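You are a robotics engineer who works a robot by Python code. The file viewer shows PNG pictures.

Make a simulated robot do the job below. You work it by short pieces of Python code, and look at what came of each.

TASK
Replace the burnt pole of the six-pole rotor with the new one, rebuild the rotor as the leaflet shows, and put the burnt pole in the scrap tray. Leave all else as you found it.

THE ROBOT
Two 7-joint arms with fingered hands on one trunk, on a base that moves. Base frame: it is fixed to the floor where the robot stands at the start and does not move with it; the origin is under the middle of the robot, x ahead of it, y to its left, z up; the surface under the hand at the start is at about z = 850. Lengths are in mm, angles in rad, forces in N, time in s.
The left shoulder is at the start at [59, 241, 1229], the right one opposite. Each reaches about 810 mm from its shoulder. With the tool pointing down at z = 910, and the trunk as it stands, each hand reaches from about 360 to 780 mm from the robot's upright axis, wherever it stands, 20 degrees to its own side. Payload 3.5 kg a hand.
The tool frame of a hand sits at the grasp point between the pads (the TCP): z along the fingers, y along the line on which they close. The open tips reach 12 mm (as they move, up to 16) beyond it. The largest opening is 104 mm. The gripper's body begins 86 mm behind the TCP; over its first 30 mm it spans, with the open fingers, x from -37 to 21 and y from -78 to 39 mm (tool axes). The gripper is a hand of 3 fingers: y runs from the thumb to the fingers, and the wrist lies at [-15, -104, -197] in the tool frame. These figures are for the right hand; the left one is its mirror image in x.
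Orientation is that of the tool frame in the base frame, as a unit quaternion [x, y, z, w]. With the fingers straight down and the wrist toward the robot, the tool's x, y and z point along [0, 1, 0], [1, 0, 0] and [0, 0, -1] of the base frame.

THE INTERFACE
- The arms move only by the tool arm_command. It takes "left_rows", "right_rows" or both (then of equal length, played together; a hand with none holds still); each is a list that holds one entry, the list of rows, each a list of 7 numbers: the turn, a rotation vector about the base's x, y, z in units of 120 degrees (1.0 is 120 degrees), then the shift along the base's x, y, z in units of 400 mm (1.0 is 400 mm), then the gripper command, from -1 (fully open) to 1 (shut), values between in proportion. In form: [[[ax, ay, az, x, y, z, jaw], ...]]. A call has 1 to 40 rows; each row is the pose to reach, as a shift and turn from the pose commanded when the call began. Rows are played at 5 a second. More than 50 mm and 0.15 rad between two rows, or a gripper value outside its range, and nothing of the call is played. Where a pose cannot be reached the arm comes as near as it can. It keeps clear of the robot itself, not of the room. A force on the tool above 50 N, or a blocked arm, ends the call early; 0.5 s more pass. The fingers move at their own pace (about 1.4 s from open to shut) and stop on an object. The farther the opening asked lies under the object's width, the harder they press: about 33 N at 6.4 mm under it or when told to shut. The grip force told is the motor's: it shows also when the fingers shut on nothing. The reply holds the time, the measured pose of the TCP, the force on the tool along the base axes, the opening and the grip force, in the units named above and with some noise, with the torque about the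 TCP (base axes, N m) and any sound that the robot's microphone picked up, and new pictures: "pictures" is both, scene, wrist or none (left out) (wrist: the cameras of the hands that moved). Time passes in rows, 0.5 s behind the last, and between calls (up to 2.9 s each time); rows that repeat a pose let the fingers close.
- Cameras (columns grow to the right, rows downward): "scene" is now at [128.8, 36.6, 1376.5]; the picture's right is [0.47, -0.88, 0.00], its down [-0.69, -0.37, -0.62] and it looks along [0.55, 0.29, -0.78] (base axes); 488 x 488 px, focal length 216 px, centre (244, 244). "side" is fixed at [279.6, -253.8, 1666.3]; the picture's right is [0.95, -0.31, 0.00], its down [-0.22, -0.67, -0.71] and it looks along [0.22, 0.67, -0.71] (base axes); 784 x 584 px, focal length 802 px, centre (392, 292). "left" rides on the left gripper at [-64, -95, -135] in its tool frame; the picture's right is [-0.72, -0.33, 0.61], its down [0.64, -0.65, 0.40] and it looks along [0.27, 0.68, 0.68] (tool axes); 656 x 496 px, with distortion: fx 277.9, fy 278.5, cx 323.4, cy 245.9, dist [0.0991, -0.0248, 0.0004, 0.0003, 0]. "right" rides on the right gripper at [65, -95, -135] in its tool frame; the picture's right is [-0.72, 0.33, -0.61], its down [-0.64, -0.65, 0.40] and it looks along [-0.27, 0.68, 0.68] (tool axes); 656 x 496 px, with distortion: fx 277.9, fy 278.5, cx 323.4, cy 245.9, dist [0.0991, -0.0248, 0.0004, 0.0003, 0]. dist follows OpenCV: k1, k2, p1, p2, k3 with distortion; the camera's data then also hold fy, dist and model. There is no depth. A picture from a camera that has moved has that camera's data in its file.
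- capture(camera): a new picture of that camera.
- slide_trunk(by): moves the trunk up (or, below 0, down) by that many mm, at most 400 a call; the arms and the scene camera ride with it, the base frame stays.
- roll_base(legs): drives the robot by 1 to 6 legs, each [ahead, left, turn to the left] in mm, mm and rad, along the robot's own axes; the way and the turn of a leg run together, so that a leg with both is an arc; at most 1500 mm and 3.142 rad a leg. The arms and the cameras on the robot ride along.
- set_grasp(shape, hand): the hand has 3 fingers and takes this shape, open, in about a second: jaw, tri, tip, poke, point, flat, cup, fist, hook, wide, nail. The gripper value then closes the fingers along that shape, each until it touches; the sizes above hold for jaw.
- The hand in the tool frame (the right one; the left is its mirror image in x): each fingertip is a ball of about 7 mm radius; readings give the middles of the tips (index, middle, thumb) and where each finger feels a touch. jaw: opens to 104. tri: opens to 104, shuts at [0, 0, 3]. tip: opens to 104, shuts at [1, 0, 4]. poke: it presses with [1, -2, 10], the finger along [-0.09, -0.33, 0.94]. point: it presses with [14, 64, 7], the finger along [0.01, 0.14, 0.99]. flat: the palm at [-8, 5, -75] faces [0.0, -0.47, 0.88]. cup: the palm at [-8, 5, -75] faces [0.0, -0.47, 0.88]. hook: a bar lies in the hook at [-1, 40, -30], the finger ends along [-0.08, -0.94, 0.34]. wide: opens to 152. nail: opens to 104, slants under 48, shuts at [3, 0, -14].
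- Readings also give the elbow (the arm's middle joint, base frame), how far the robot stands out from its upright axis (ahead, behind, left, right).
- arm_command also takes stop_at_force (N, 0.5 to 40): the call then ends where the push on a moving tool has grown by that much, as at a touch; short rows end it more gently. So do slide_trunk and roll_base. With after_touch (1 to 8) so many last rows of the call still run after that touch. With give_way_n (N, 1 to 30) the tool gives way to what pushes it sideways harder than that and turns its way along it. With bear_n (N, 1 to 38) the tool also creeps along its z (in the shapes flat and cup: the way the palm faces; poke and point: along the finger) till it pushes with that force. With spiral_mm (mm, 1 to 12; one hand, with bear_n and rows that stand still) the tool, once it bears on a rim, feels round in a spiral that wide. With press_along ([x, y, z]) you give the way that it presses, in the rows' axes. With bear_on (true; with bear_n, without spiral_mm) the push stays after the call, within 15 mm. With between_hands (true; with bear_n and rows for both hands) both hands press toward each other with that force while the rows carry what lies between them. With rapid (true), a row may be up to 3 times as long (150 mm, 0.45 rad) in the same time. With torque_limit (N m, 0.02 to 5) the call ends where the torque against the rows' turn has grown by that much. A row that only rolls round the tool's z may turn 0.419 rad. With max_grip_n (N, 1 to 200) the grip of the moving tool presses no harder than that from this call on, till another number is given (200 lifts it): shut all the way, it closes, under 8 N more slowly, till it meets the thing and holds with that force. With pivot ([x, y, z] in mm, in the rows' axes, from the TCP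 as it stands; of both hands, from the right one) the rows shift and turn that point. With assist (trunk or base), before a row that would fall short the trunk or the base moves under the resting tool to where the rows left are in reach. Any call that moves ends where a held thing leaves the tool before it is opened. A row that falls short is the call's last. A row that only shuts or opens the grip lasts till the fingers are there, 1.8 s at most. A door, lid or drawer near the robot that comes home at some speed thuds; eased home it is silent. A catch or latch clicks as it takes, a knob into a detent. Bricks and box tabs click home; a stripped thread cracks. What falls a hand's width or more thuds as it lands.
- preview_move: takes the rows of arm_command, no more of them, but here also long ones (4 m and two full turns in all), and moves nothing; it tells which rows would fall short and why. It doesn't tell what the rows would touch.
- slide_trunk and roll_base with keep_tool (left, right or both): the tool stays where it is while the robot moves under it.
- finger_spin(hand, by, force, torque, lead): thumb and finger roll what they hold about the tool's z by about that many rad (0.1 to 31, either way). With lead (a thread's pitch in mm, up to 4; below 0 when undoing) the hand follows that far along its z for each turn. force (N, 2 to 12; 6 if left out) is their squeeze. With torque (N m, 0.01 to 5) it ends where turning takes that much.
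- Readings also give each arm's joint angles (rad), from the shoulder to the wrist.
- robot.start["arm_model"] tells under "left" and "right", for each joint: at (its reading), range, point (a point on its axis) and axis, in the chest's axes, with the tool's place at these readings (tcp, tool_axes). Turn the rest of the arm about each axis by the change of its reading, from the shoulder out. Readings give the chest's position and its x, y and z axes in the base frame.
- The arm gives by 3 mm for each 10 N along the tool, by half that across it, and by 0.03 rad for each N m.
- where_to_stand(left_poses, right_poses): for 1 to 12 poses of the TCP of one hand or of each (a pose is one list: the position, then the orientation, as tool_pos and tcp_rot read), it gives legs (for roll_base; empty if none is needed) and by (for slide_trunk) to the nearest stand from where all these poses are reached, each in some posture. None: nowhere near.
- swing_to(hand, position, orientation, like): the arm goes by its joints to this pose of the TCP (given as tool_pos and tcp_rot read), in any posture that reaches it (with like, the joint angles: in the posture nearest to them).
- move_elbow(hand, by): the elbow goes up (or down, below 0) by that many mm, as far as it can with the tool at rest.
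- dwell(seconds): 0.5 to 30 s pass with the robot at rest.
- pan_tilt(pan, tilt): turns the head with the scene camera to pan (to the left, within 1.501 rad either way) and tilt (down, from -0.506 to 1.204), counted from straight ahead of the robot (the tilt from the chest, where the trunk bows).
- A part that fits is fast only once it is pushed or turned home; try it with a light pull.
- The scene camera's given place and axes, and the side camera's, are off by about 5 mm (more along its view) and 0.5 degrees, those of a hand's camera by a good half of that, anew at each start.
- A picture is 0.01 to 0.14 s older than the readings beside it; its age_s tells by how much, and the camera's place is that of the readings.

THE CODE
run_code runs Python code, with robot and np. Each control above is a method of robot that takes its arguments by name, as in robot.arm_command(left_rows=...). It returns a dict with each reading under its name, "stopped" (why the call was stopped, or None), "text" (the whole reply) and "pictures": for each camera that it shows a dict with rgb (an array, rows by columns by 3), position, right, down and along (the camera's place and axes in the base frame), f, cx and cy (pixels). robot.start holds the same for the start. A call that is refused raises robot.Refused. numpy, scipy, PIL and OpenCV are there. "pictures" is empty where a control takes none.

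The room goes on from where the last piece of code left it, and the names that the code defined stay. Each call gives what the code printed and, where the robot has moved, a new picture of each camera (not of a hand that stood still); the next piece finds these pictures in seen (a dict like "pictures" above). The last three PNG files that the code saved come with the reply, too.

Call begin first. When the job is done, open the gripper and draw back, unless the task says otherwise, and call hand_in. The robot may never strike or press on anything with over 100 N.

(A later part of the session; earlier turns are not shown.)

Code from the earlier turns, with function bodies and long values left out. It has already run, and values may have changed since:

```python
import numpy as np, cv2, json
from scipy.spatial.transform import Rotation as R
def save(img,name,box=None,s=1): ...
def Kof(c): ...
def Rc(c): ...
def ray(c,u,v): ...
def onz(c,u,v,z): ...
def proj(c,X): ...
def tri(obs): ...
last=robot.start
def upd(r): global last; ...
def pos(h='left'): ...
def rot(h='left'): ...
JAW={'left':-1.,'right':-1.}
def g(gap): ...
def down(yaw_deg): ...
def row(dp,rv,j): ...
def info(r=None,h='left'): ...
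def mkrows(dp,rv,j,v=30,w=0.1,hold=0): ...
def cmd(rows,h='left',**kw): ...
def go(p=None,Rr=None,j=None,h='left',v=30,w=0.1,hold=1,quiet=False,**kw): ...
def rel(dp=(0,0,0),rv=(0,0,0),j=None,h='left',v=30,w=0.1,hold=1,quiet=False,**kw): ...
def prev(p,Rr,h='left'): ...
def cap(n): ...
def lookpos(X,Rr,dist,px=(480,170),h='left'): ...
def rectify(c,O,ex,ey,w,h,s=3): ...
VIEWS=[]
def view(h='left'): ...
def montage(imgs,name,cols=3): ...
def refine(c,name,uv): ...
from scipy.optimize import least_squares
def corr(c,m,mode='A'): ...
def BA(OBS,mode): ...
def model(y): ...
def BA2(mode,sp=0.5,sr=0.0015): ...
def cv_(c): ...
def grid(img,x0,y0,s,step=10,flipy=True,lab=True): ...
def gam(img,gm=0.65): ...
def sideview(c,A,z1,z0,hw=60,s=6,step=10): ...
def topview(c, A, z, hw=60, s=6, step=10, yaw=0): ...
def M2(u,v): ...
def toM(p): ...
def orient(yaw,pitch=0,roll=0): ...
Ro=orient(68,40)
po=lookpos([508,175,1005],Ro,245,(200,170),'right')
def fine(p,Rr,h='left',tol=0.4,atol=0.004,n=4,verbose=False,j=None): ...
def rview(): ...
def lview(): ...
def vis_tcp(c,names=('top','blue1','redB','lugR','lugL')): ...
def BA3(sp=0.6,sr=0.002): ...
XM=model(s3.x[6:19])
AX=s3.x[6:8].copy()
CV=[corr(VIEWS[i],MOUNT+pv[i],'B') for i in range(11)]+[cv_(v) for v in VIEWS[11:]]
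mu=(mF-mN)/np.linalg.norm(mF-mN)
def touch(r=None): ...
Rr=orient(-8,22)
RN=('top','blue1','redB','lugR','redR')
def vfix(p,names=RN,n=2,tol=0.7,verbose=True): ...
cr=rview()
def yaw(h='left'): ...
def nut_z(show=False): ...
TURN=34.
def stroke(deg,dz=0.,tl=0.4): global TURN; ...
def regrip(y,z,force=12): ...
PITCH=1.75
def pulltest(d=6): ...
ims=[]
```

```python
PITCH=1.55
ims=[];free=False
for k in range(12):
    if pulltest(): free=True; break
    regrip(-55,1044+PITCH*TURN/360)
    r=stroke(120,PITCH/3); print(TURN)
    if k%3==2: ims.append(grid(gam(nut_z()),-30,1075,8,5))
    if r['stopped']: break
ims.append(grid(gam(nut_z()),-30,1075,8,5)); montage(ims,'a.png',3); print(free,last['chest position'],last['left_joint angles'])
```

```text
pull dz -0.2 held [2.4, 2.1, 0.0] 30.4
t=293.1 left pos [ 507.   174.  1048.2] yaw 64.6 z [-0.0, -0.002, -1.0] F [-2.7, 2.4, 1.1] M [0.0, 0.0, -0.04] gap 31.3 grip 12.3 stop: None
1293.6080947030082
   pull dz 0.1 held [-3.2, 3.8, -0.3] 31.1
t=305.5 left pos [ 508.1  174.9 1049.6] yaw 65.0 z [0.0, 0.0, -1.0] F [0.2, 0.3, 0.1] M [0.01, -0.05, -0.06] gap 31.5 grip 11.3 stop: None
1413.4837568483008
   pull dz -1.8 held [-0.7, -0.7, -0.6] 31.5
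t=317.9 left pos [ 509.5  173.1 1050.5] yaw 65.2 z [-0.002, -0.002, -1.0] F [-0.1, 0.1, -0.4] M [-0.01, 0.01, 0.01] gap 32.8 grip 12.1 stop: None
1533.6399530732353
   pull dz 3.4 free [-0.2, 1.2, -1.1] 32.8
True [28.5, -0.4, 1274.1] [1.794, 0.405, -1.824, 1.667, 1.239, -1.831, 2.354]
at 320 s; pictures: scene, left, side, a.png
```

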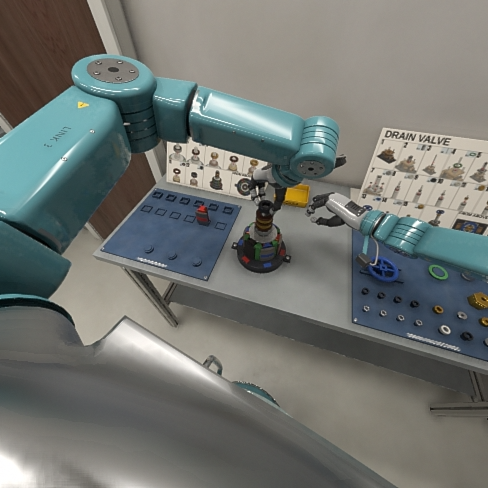

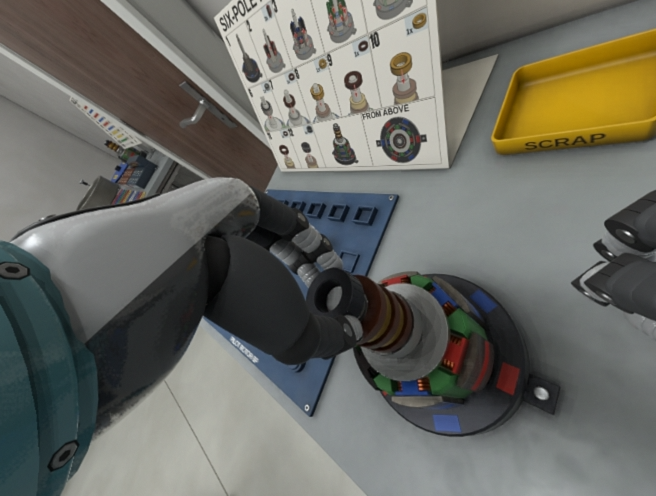

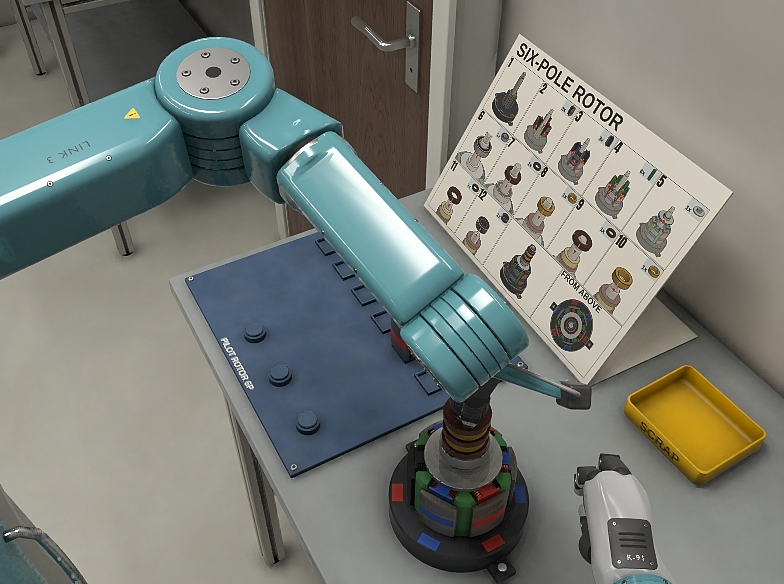

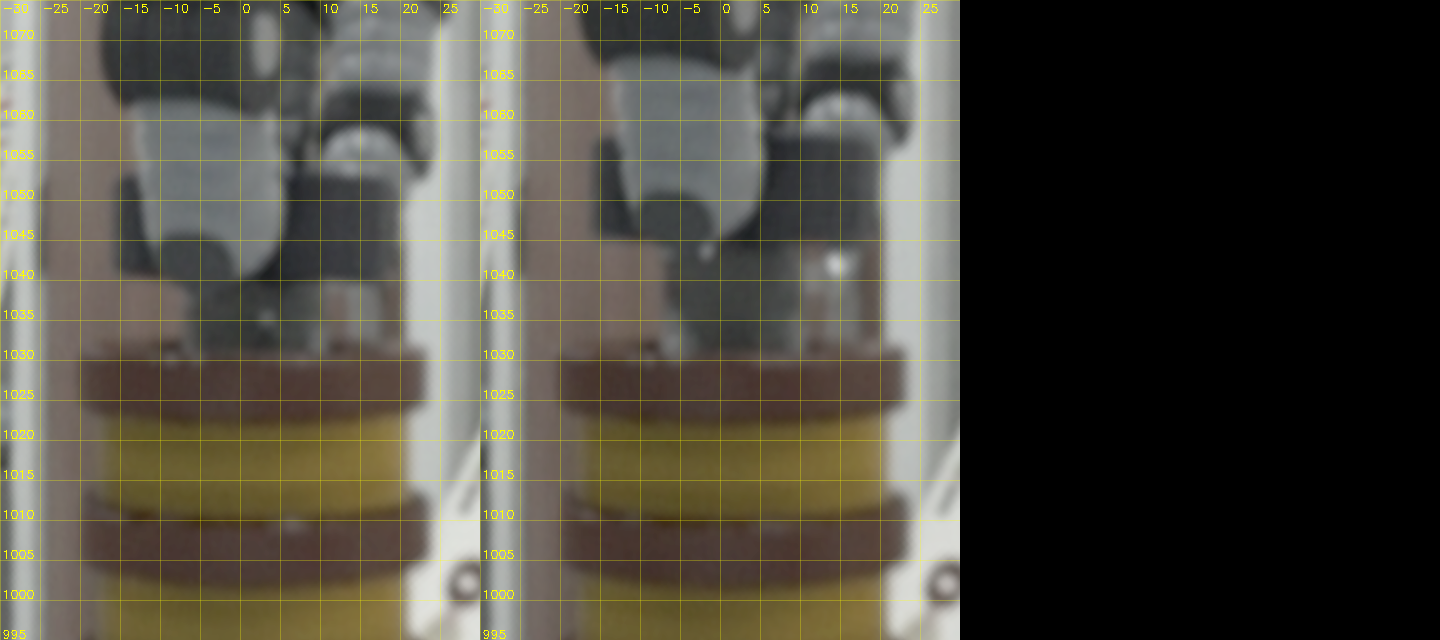

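```python
r=rel((0,0,12),v=3,stop_at_force=5)
r=rel((0,0,28),v=14)
MY=np.degrees(np.arctan2(mu[1],mu[0])); print(MY)
go(np.r_[AX+[-10,20],1100],down(MY),w=0.13)
c=lview(); cr=rview()
save(sideview(cr,AX,1120,1000,60,7),'a.png')
go(np.r_[M2(110,20),1100],down(MY))
go(np.r_[M2(100,170),1030],down(MY))
c1=lview()
go(np.r_[M2(60,230),980],down(MY))
c2=lview()
montage([topview(c,M2(40,120),875,110,4,10,MY) for c in (c1,c2)],'b.png',2)
```

```text
t=321.3 left pos [ 508.8  173.5 1066.7] yaw 65.0 z [-0.004, -0.001, -1.0] F [-0.2, 0.0, -1.5] M [0.0, 0.01, 0.0] gap 32.8 grip 11.7 stop: None
t=322.2 left pos [ 508.2  172.7 1094.5] yaw 65.0 z [-0.002, -0.002, -1.0] F [-0.1, 0.8, -1.4] M [0.01, 0.0, 0.03] gap 32.8 grip 12.2 stop: None
10.576483840836818
t=324.5 left pos [ 497.4  196.6 1101.5] yaw 10.7 z [0.006, -0.002, -1.0] F [0.5, 0.2, -0.6] M [-0.01, 0.01, -0.02] gap 32.9 grip 11.9 stop: None
t=326.1 left pos [ 449.7  320.3 1098.7] yaw 10.6 z [-0.007, 0.004, -1.0] F [0.7, -0.2, -1.0] M [0.0, 0.0, 0.02] gap 32.9 grip 11.7 stop: None
t=327.9 left pos [ 410.9  463.8 1029.8] yaw 10.6 z [0.004, -0.001, -1.0] F [0.5, -0.4, -1.3] M [0.01, -0.01, -0.04] gap 32.7 grip 11.9 stop: None
t=329.1 left pos [363.  518.8 980.9] yaw 10.6 z [0.004, 0.002, -1.0] F [-0.3, 0.2, -1.2] M [0.02, 0.03, 0.02] gap 32.7 grip 12.2 stop: None
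at 329 s; pictures: scene, left, side, a.png, b.png
```

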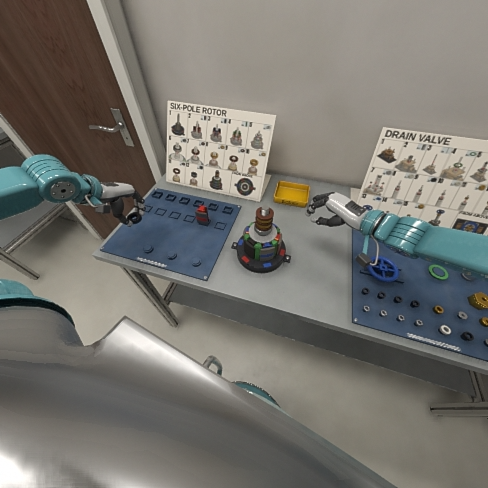

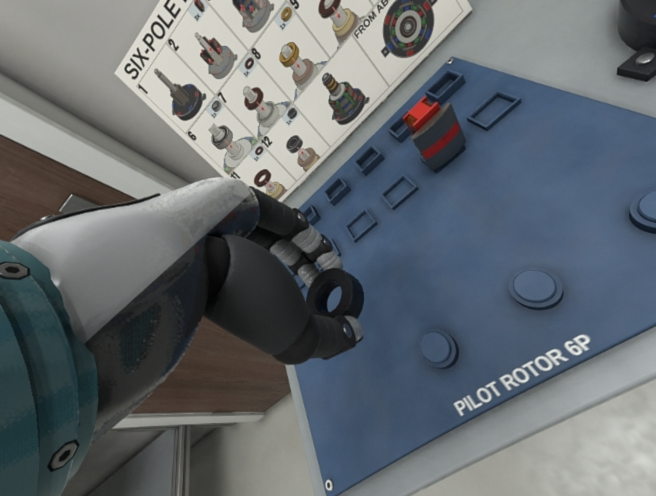

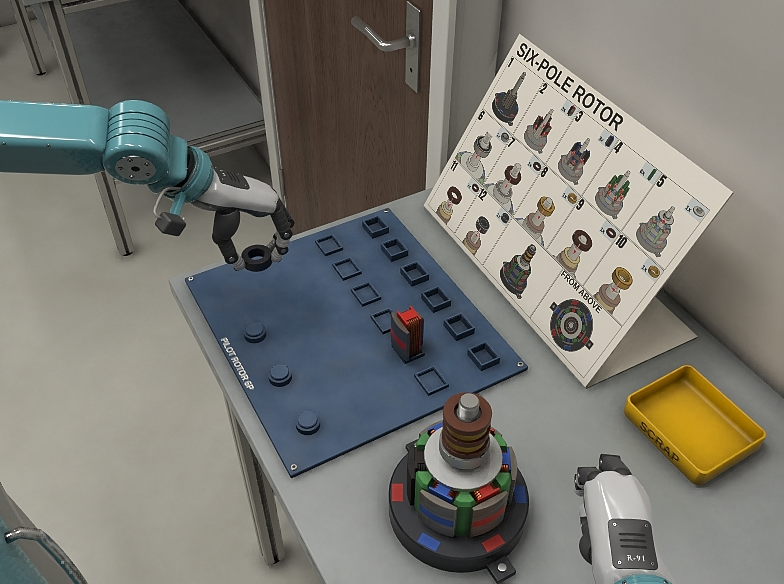

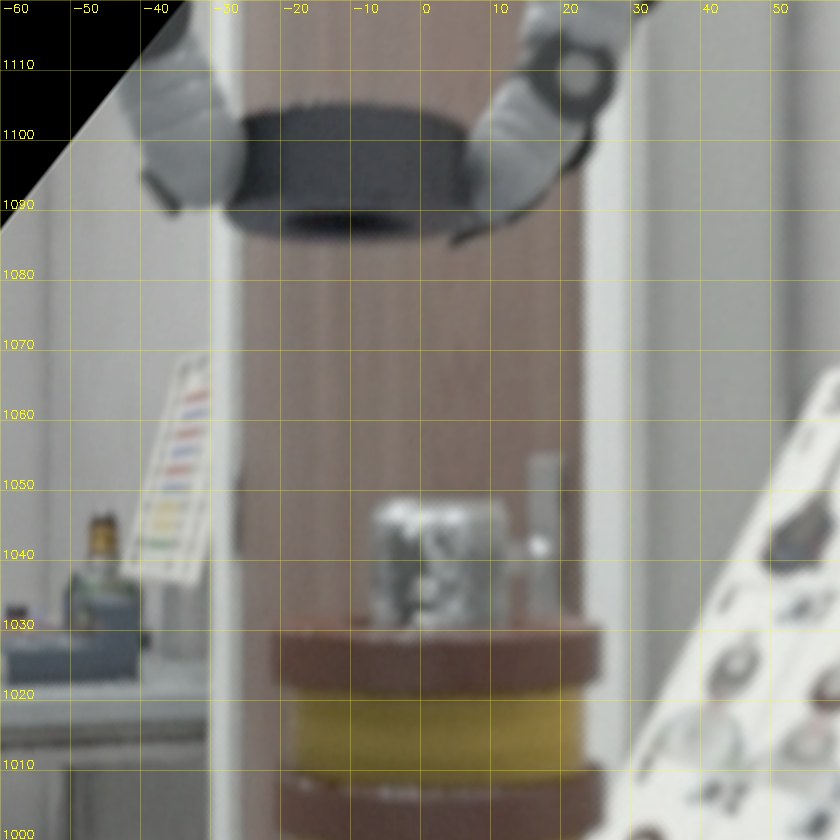

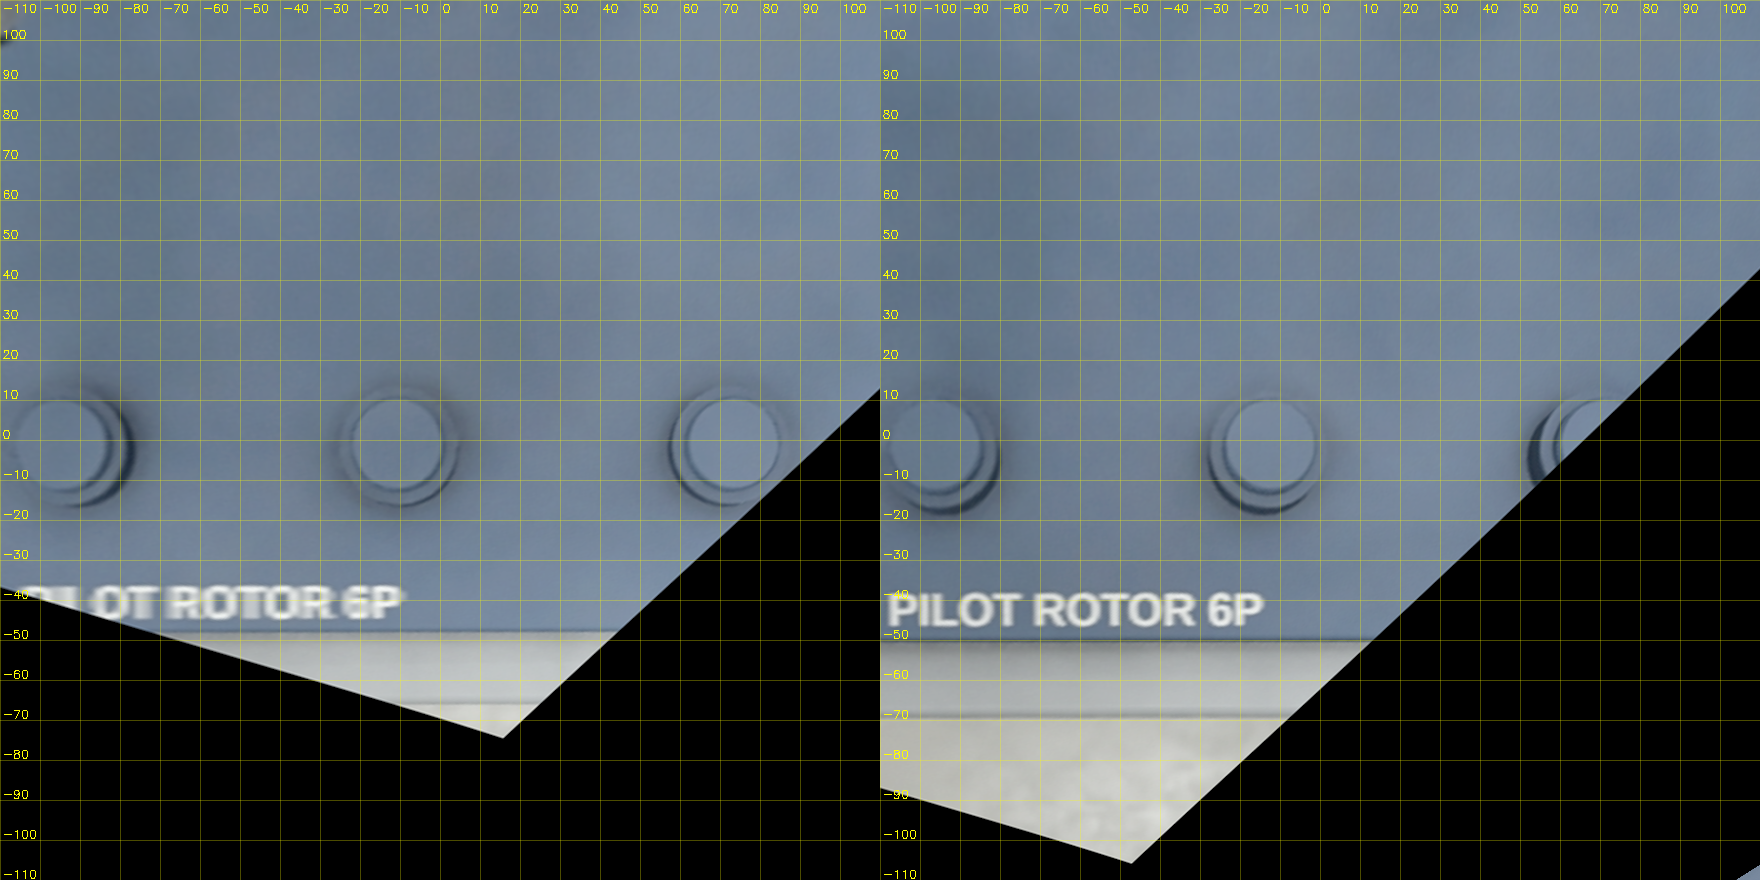

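```python
PV=[c1,c2,CV[7],CV[9],CV[11]]
go(np.r_[M2(100,60),990],down(MY)); PV.append(lview())
go(np.r_[M2(110,22),930],down(MY),v=20)
go(np.r_[M2(110,22),884],down(MY),v=12)
r=rel((0,0,-16),v=1.5,hold=0,stop_at_force=2); touch()
c=lview(); save(c,'a.png',(220,200,460,420),4)
```

```text
t=330.9 left pos [433.  354.6 991. ] yaw 10.6 z [-0.004, -0.002, -1.0] F [-0.5, 1.1, -0.4] M [0.0, 0.02, -0.02] gap 32.7 grip 12.2 stop: None
t=332.0 left pos [448.4 321.9 931.5] yaw 10.6 z [-0.004, -0.002, -1.0] F [-0.8, 0.2, -0.4] M [0.0, 0.01, -0.02] gap 32.7 grip 11.5 stop: None
t=333.4 left pos [445.  321.5 880.7] yaw 10.6 z [0.003, 0.0, -1.0] F [-0.6, 0.0, -0.6] M [0.03, 0.0, 0.02] gap 32.5 grip 11.8 stop: None
t=336.1 left pos [449.  322.9 869.9] yaw 10.6 z [0.003, 0.0, -1.0] F [-0.1, 0.2, 0.6] M [0.01, 0.04, -0.01] gap 32.5 grip 12.2 stop: stopped in row 11 (left hand): the force on the tool changed by as much as was asked; the commanded pose now lies on the row's line, as far along as the tool got
   tips [[-7.9, 22.3, 3.6], [7.9, 23.6, 4.1], [-0.3, -22.2, 2.8]] touch [[-6.1, 19.3, 3.7], [6.6, 18.9, 2.6], [1.2, -19.5, 3.0]] meanF None []
at 336 s; pictures: scene, left, side, a.png
```

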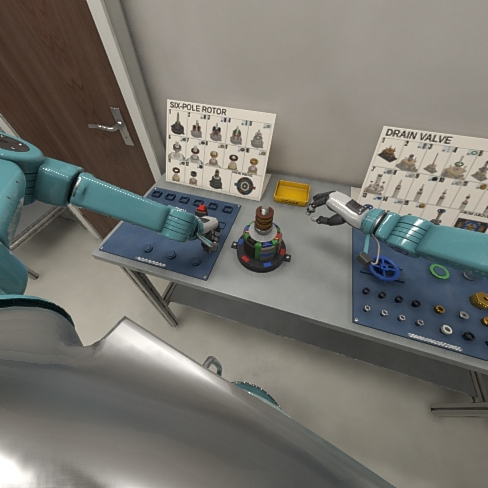

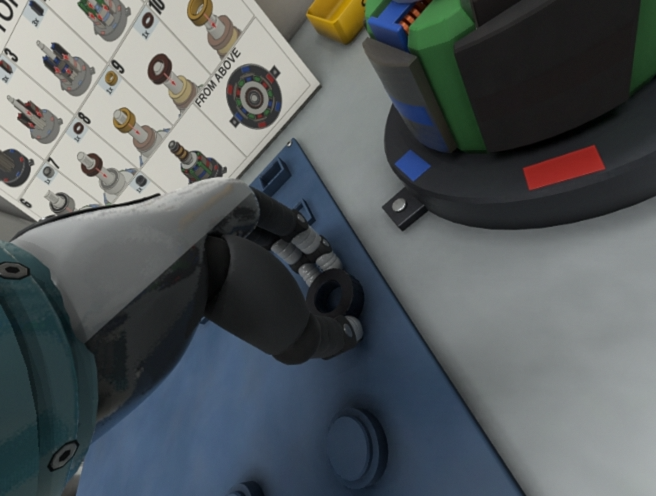

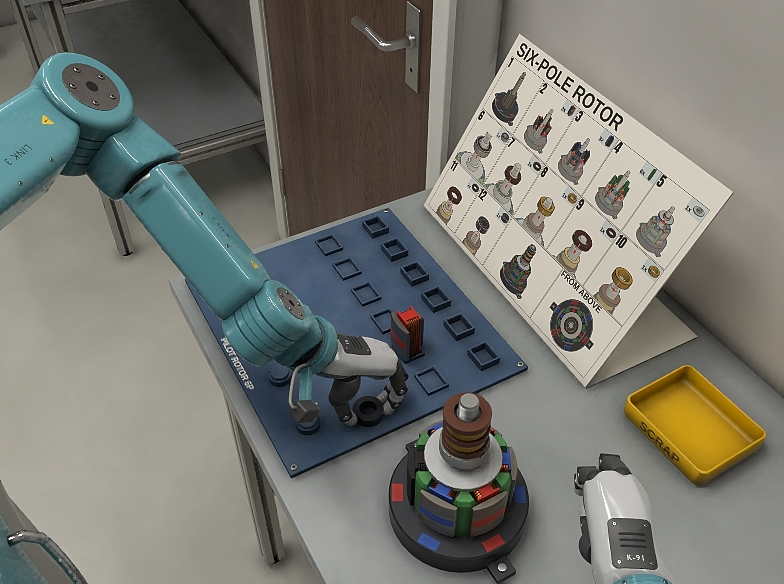

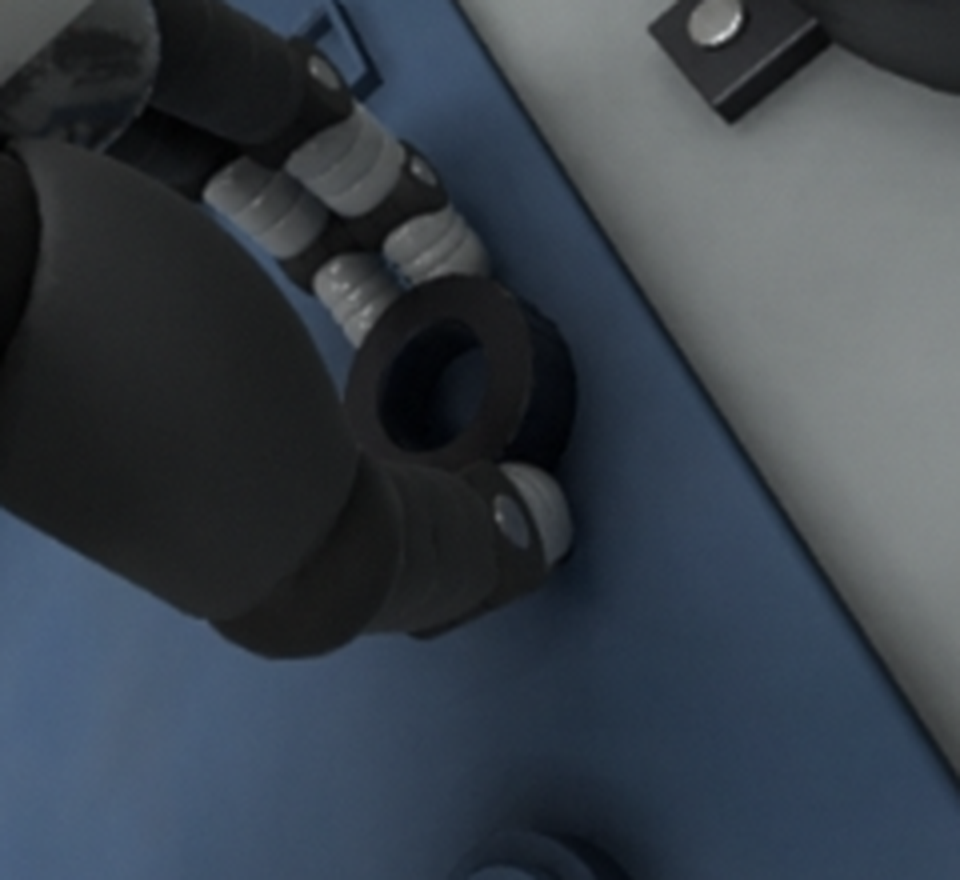

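```python
upd(robot.dwell(seconds=0.5)); print(pos())
clow=view(); ilow=len(VIEWS)-1
PARK={'nut':dict(p=pos().copy(),yaw=yaw())}
rel(j=g(56),hold=3); rel((0,0,25),v=10); 
cl2=view(); 
rel((0,0,70)); cl3=view()
vis=[]
for i in (ilow,ilow+1,ilow+2):
    c=cv_(VIEWS[i])
    for n in ('redB','blueL','lugL','blue1','mNR','top'):
        uv=proj(c,XM[n])[0]
        if 25<uv[0]<630 and 25<uv[1]<470:
            p,vv=refine(c,n,uv+.5); print(i,n,uv,p); cv2.putText(vv,f'{i}{n}',(2,12),0,0.45,(255,255,0)); vis.append(vv)
montage(vis,'a.png',8); montage([VIEWS[i]['rgb'] for i in (ilow+1,ilow+2)],'b.png',2)
```

```text
[448.  323.9 869.3]
t=339.1 left pos [448.  323.9 869.3] yaw 10.7 z [0.004, 0.002, -1.0] F [0.4, -0.1, 0.2] M [-0.02, 0.0, -0.02] gap 54.7 grip 0.0 stop: None
t=340.0 left pos [450.2 324.7 896.2] yaw 10.7 z [0.003, 0.003, -1.0] F [0.7, 0.2, -0.6] M [-0.04, 0.02, 0.0] gap 54.7 grip 0.1 stop: None
t=341.7 left pos [448.9 323.1 965.1] yaw 10.7 z [0.004, 0.002, -1.0] F [-0.7, 0.3, -0.1] M [0.0, -0.01, 0.0] gap 54.7 grip 0.1 stop: None
13 redB [560.2  163.77] [560.29 165.31]
13 blueL [411.4  161.56] [411.76 163.25]
13 lugL [398.4  201.18] [398.21 202.78]
14 redB [569.77 199.98] [570.31 196.75]
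14 blueL [430.43 187.57] [428.18 186.66]
14 lugL [416.8  221.49] [414.27 220.64]
14 top [345.37  44.23] [345.94  45.2 ]
15 redB [571.42 257.47] [571.5  256.01]
15 blueL [459.   233.86] [459.22 233.11]
15 lugL [445.89 257.85] [445.73 257.36]
at 342 s; pictures: scene, left, side, a.png, b.png
```

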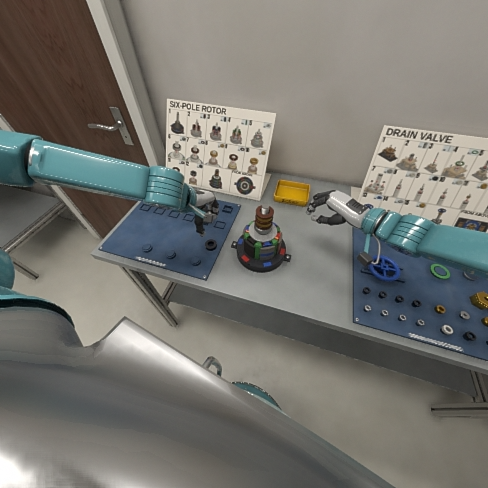

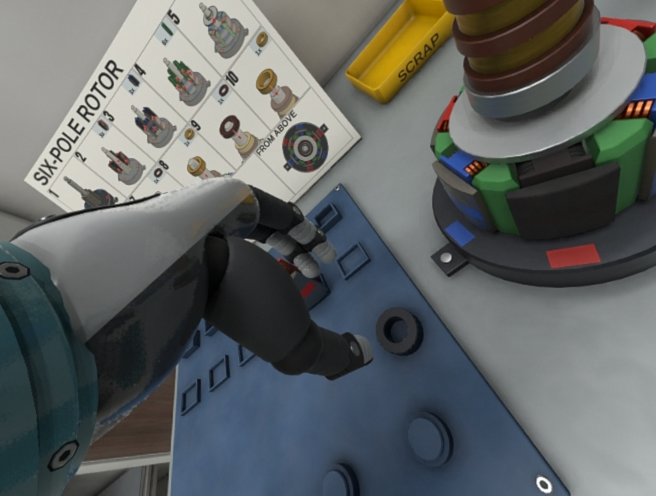

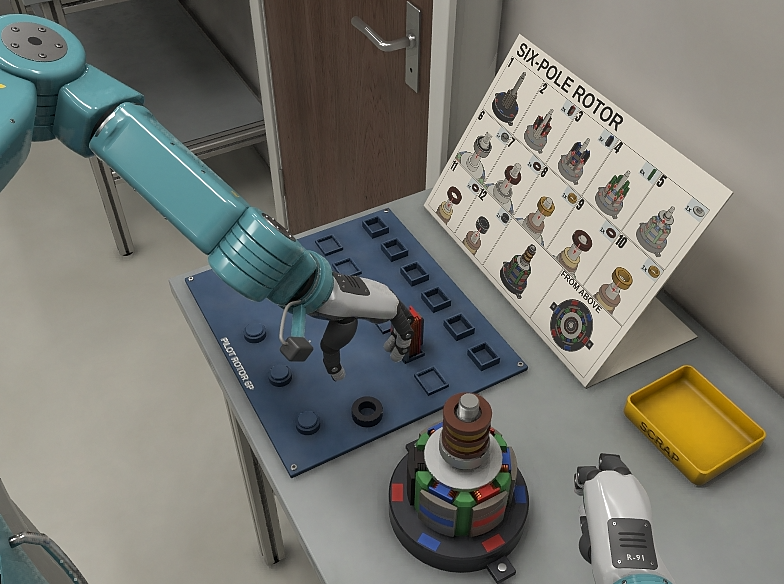

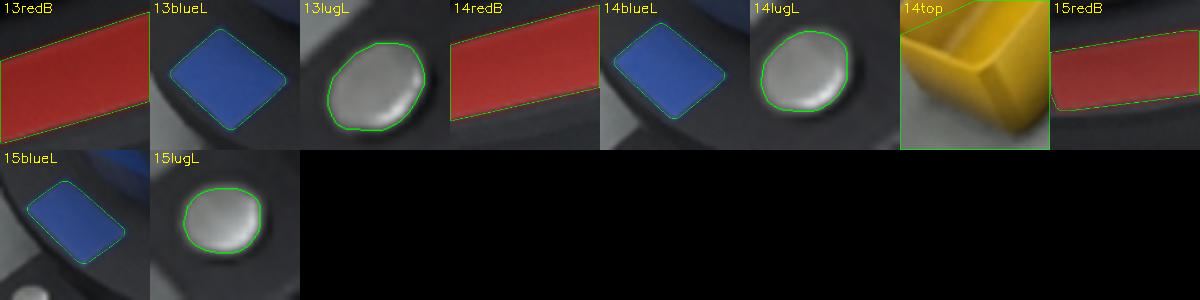

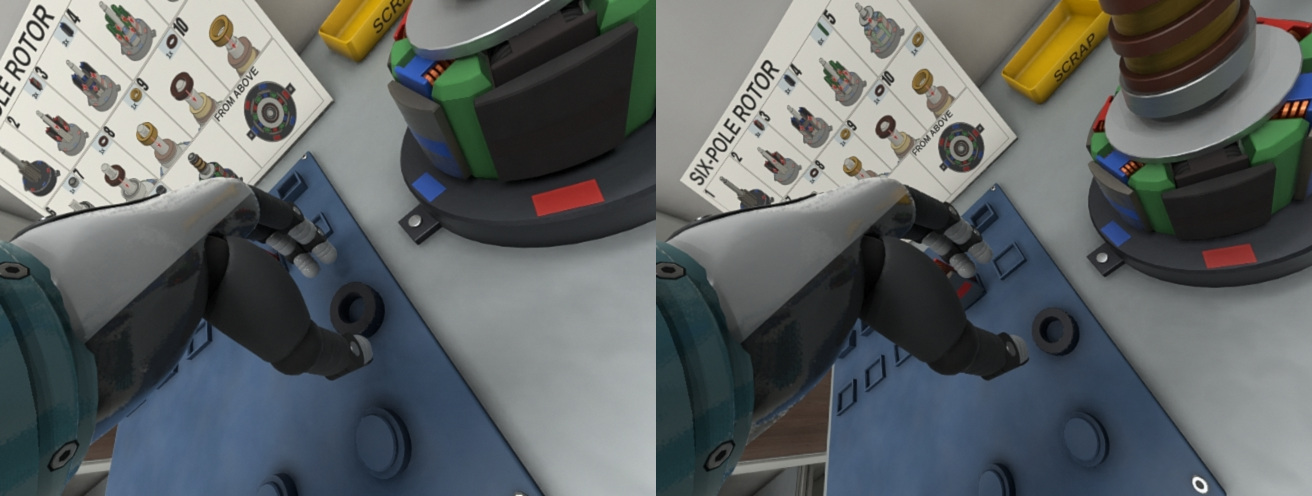

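```python
EST={h:dict(p=pos(h).copy(),var=np.ones(3)*1.5,R=rot(h)) for h in('left','right')}
def kf(h,z,s2):
    e=EST[h]; K=e['var']/(e['var']+s2); e['p']=e['p']+K*(z-e['p']); e['var']=(1-K)*e['var']
def cmd(rows,h='left',**kw):
    r=robot.arm_command(**{h+'_rows':[rows]},**kw); upd(r); JAW[h]=rows[-1][6]; e=EST[h]
    dp=np.array(rows[-1][3:6])*400; rv=np.array(rows[-1][:3])*np.radians(120)
    odd=any(k in kw for k in('give_way_n','bear_n','pivot','assist','after_touch'))
    if r['stopped'] or odd:
        if (not odd) and np.linalg.norm(dp[:2])<1e-6 and np.linalg.norm(rv)<1e-6 and 'row\'s line' in r['stopped']:
            e['p'][2]=pos(h)[2]; e['var'][2]=1.5
        else: e['p']=pos(h).copy(); e['var']=np.ones(3)*1.5; e['R']=rot(h)
    else:
        e['p']=e['p']+dp; e['R']=R.from_rotvec(rv)*e['R']; e['var']=e['var']+0.03
        if np.linalg.norm(e['p']-pos(h))>6: print('!! estimate off',e['p'],pos(h)); e['p']=pos(h).copy(); e['var']=np.ones(3)*1.5
        elif np.linalg.norm(dp)>3 and np.linalg.norm(r[h+'_force'])<4:
            kf(h,pos(h),1.8); e['R']=R.from_rotvec(0.25*(rot(h)*e['R'].inv()).as_rotvec())*e['R']
    return r
def go(p=None,Rr=None,j=None,h='left',v=30,w=0.1,hold=1,quiet=False,**kw):
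    j=JAW[h] if j is None else j
    dp=np.zeros(3) if p is None else np.array(p,float)-EST[h]['p']
    rv=np.zeros(3) if Rr is None else (Rr*EST[h]['R'].inv()).as_rotvec()
    r=cmd(mkrows(dp,rv,j,v,w,hold),h,**kw)
    if not quiet: info(r,h)
    return r
def goz(z,**kw): return rel((0,0,z-EST[kw.get('h','left')]['p'][2]),**kw)
RN=('blue1','redB','lugR','redR','lugL')
def vfix(p,names=RN,n=2,tol=0.6,verbose=True):
    for k in range(n+1):
        v=vis_tcp(lview(),names); e=np.array(p)-v[0]
        if v[2]>0.6 or np.linalg.norm(v[0]-pos())>5: print('vision doubtful',v,pos()); return None
        if k==0: kf('left',v[0],0.3)
        if np.linalg.norm(e)<tol or k==n: break
        rel(e*(1 if k==0 else 0.8),v=8,quiet=True)
    if verbose: print('   vis',v[0],v[1],round(v[2],2),'est',EST['left']['p'])
    return v[0]
YW=0
goz(1090,quiet=True)
go(np.r_[AX,1090],down(YW),j=g(64))
go(np.r_[AX,1060],down(YW),v=15); vfix(np.r_[AX,1060],RN+('top',),n=0)
go(np.r_[AX,1031.5],down(YW),v=8); vfix(np.r_[AX,1031.5],RN+('top',))
cr=rview(); save(sideview(cr,AX,1140,990,75,6),'a.png')
```

```text
t=345.4 left pos [ 504.4  176.5 1088. ] yaw 0.2 z [-0.004, 0.004, -1.0] F [0.3, -0.5, 0.0] M [0.0, 0.02, 0.01] gap 61.7 grip 0.1 stop: None
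t=346.3 left pos [ 504.2  174.6 1059.2] yaw 0.2 z [-0.004, 0.004, -1.0] F [0.9, 0.2, -0.1] M [0.0, 0.02, 0.02] gap 61.7 grip 0.0 stop: None
   vis [ 504.55  173.86 1057.56] [ 0.24 -0.09  0.05] 0.22 est [ 505.59  174.37 1058.45]
t=347.5 left pos [ 509.   175.6 1031.6] yaw 0.2 z [-0.004, 0.004, -1.0] F [0.3, -0.6, 0.8] M [-0.01, 0.0, -0.01] gap 61.7 grip 0.1 stop: None
   vis [ 508.42  175.76 1032.06] [-0.56 -0.25 -0.1 ] 0.25 est [ 507.54  174.01 1030.9 ]
at 349 s; pictures: scene, left, side, a.png
```

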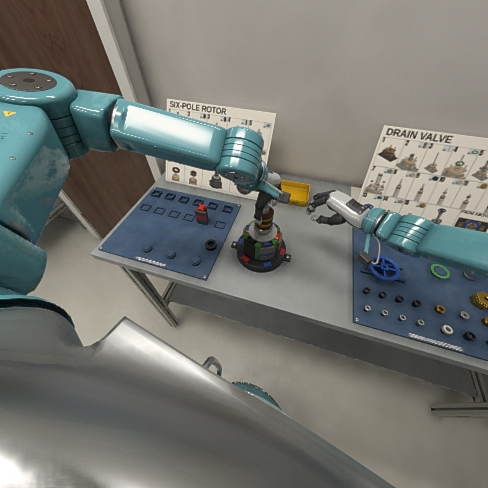

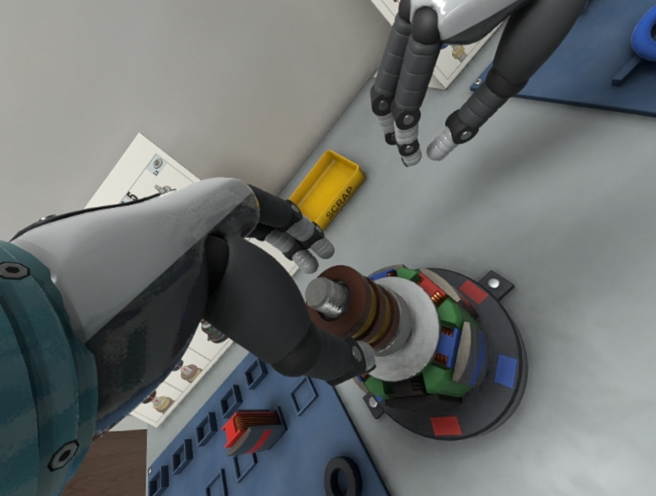

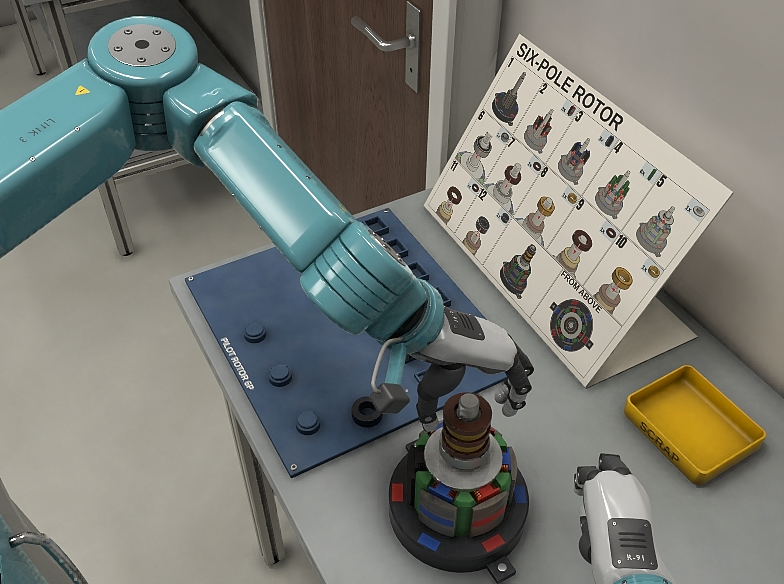

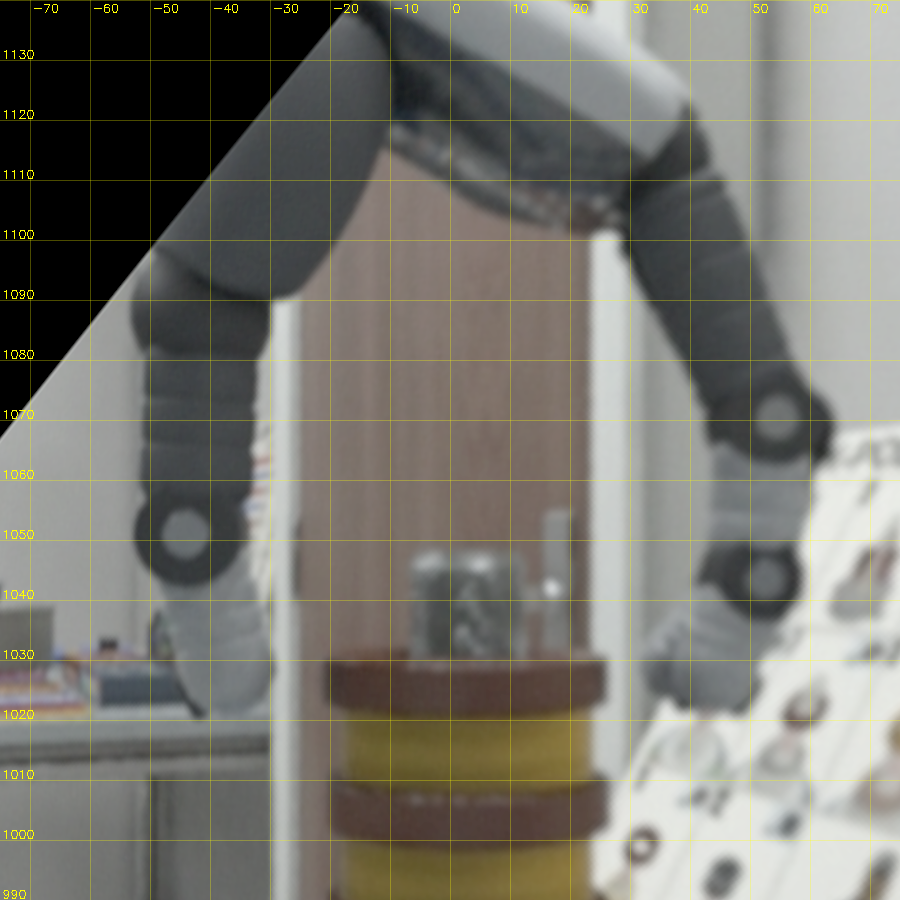

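```python
def circ(cx,cy,z,r,n=72,a0=0,a1=360):
    a=np.radians(np.linspace(a0,a1,n)); return np.c_[cx+r*np.cos(a),cy+r*np.sin(a),np.full(n,z)]
def overlay(c,curves,box=None,s=4,gm=0.7):
    if box is None:
        P=np.vstack([proj(c,k) for k in curves]); box=(int(max(P[:,0].min()-25,0)),int(max(P[:,1].min()-25,0)),int(P[:,0].max()+25),int(P[:,1].max()+25))
    im=cv2.resize(gam(c['rgb'][box[1]:box[3],box[0]:box[2]],gm),None,fx=s,fy=s,interpolation=cv2.INTER_CUBIC)
    for k in curves:
        for p in (proj(c,k)-np.array(box[:2])+0.5)*s-0.5: cv2.circle(im,(int(round(p[0])),int(round(p[1]))),1,(0,255,0),-1)
    return im
def vcam(names=RN):
    c=lview(); p,rv,e=vis_tcp(c,names); d=dict(c); Q=R.from_rotvec(np.radians(rv))
    d['position']=p+Q.apply(c['position']-c['tp']); d['right'],d['down'],d['along']=(Q.as_matrix()@Rc(c)).T; d['tp']=p; d['tq']=(Q*R.from_quat(c['tq'])).as_quat(); d['err']=e
    return d
c=vcam(); print(c['tp'],c['err'])
save(overlay(c,[circ(*AX,1048.3,8.5,30),circ(*AX,1031.3,23.3,50),circ(*AX,956,40,60)],s=6),'b.png')
vfix(np.r_[AX,1031])
r=rel(j=g(30),hold=5,max_grip_n=10); touch()
REF={}; REF['w3']=vcam(); print(REF['w3']['tp'])
cr=rview(); save(sideview(cr,AX,1070,990,55,8),'a.png')
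```

```text
[ 509.04  174.74 1031.87] 0.1753892323596573
   vis [ 508.36  174.99 1030.81] [-0.21 -0.06 -0.02] 0.18 est [ 507.46  175.01 1029.58]
t=351.7 left pos [ 508.1  174.3 1031. ] yaw 0.2 z [-0.004, 0.004, -1.0] F [-0.6, -0.7, 0.6] M [0.0, 0.01, 0.01] gap 40.9 grip 10.0 stop: None
   tips [[-8.8, 27.0, 3.5], [8.0, 28.4, 4.0], [0.2, -28.8, 3.3]] touch [[-7.6, 22.8, 3.4], [7.0, 22.9, 3.0], [-0.3, -23.1, 2.5]] meanF [0.23, 0.03, 0.27] []
[ 508.36  175.05 1030.75]
at 352 s; pictures: scene, left, side, b.png, a.png
```

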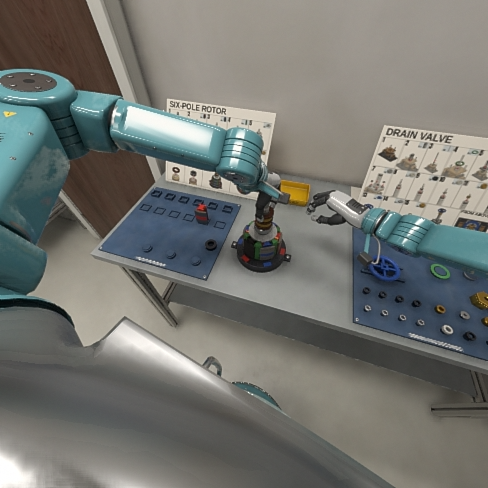

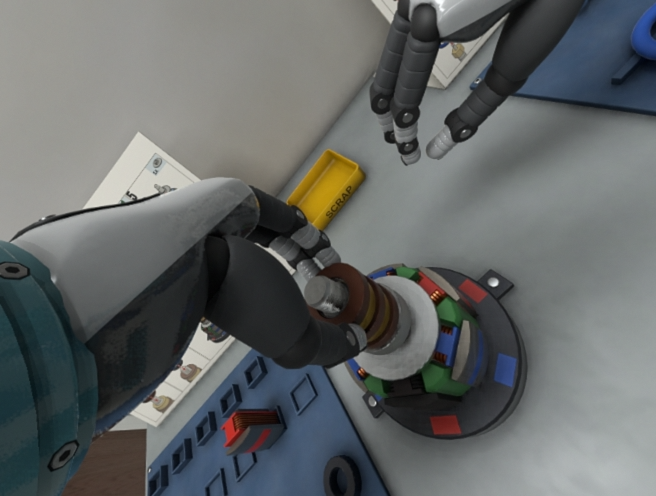

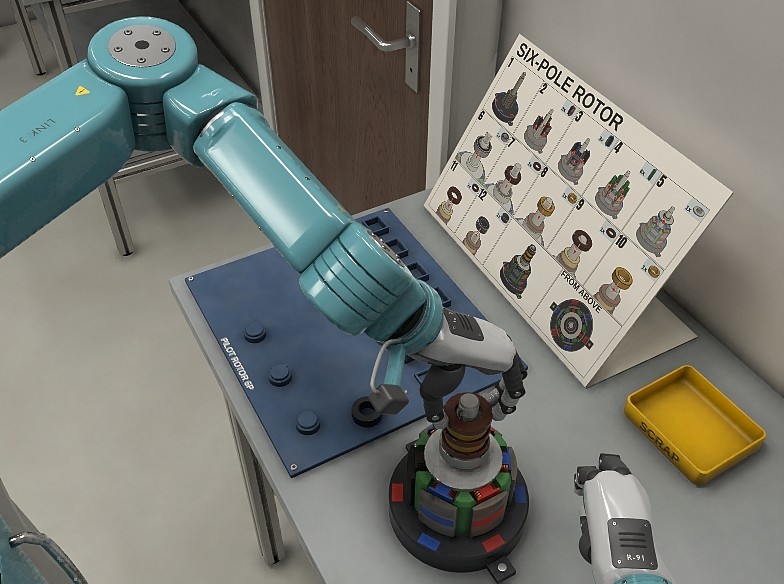

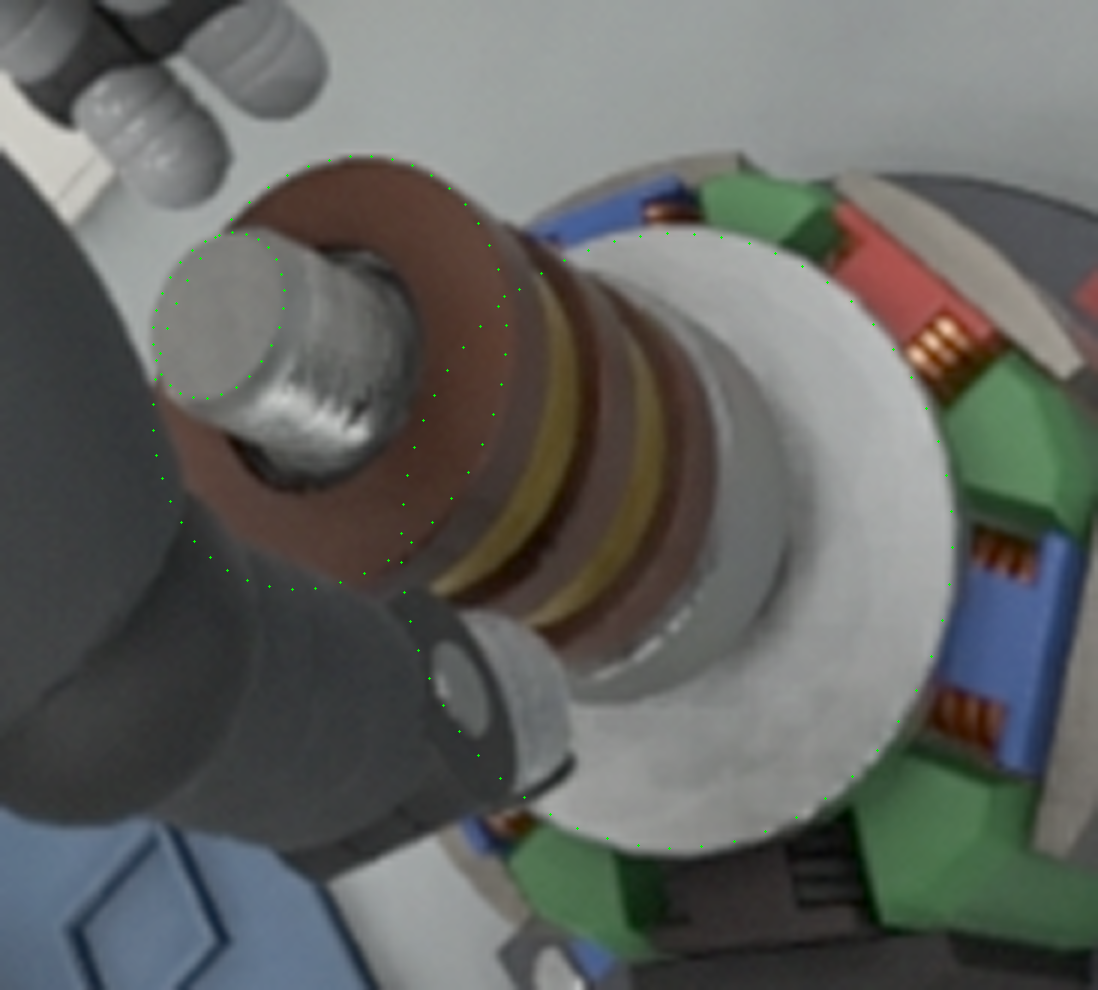

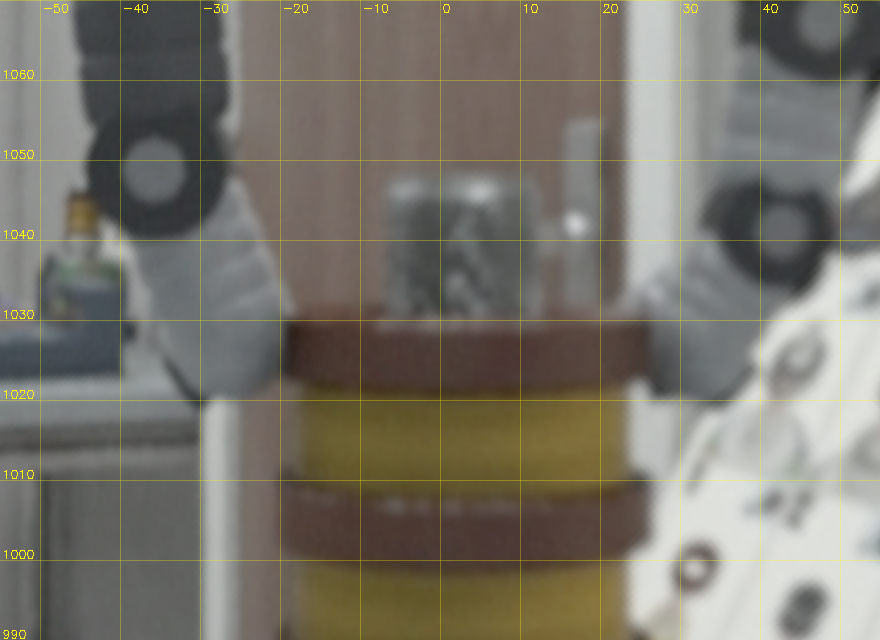

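```python
r=goz(1066,v=4,stop_at_force=5); touch()
cr=rview(); save(sideview(cr,AX,1085,990,55,7),'a.png')
if not r['stopped']: goz(1085,quiet=True)
def edgefit(c,cx,cy,z,r,arcs=((0,360),),free=(0,1),w=2.0,iters=3,chan=None,sign=0,n=60):
    # returns image edge points near the projected circle
    img=c['rgb'].astype('f4'); img=cv2.GaussianBlur(img,(0,0),0.6)
    a=np.concatenate([np.radians(np.linspace(a0,a1,max(3,int(n*(a1-a0)/360)),endpoint=False)) for a0,a1 in arcs])
    P=lambda rr:proj(c,np.c_[cx+rr*np.cos(a),cy+rr*np.sin(a),np.full(len(a),z)])
    ds=np.linspace(-w,w,33); S=np.array([P(r+d) for d in ds]).astype('f4')
    V=cv2.remap(img,S[...,0],S[...,1],cv2.INTER_CUBIC)
    G=np.gradient(V,axis=0); Gm=np.linalg.norm(G,axis=2) if sign==0 else sign*G.mean(2)
    k=Gm.argmax(0); ok=(k>0)&(k<32)
    return S[k,np.arange(len(a))][ok],Gm.max(0)[ok]
def fitcirc(cs,x0,arcs=((0,360),),free=(0,1),w=2.0,sign=0,iters=3):
    x=np.array(x0,float); free=list(free)
    for it in range(iters):
        pts=[]
        for c in cs:
            p,gm_=edgefit(c,*x,arcs=arcs,w=w if it==0 else min(w,1.3),sign=sign)
            ok=(p[:,0]>2)&(p[:,0]<c['rgb'].shape[1]-3)&(p[:,1]>2)&(p[:,1]<c['rgb'].shape[0]-3)
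            pts.append((c['position'],np.array([ray(c,*q)[1] for q in p[ok]]),np.sqrt(np.minimum(gm_[ok]/np.median(gm_),1.5))))
        def res(y):
            xx=x.copy(); xx[free]=y; out=[]
            for o,d,ww in pts:
                X=o+d*((xx[2]-o[2])/d[:,2])[:,None]; out.append((np.hypot(X[:,0]-xx[0],X[:,1]-xx[1])-xx[3])*ww)
            return np.concatenate(out)
        s=least_squares(res,x[free],loss='cauchy',f_scale=0.3); x[free]=s.x
    return x,np.median(np.abs(res(s.x)))
vs=[PV[0],PV[1],PV[2],PV[3],PV[5],cv_(VIEWS[13]),cv_(VIEWS[14]),cv_(VIEWS[15])]
montage([topview(c,M2(39,48),875,25,7,5,MY) for c in vs],'b.png',4)
```

```text
t=354.1 left pos [ 509.   175.3 1066.7] yaw 0.2 z [-0.004, 0.004, -1.0] F [-0.1, 0.4, -0.2] M [0.02, 0.02, -0.01] gap 40.9 grip 10.1 stop: None
   tips [[-8.8, 27.0, 3.5], [8.0, 28.4, 4.0], [0.2, -28.8, 3.3]] touch [[-8.2, 22.6, 4.1], [6.8, 22.5, 3.8], [-0.3, -23.2, 3.0]] meanF None []
at 355 s; pictures: scene, left, side, a.png, b.png
```

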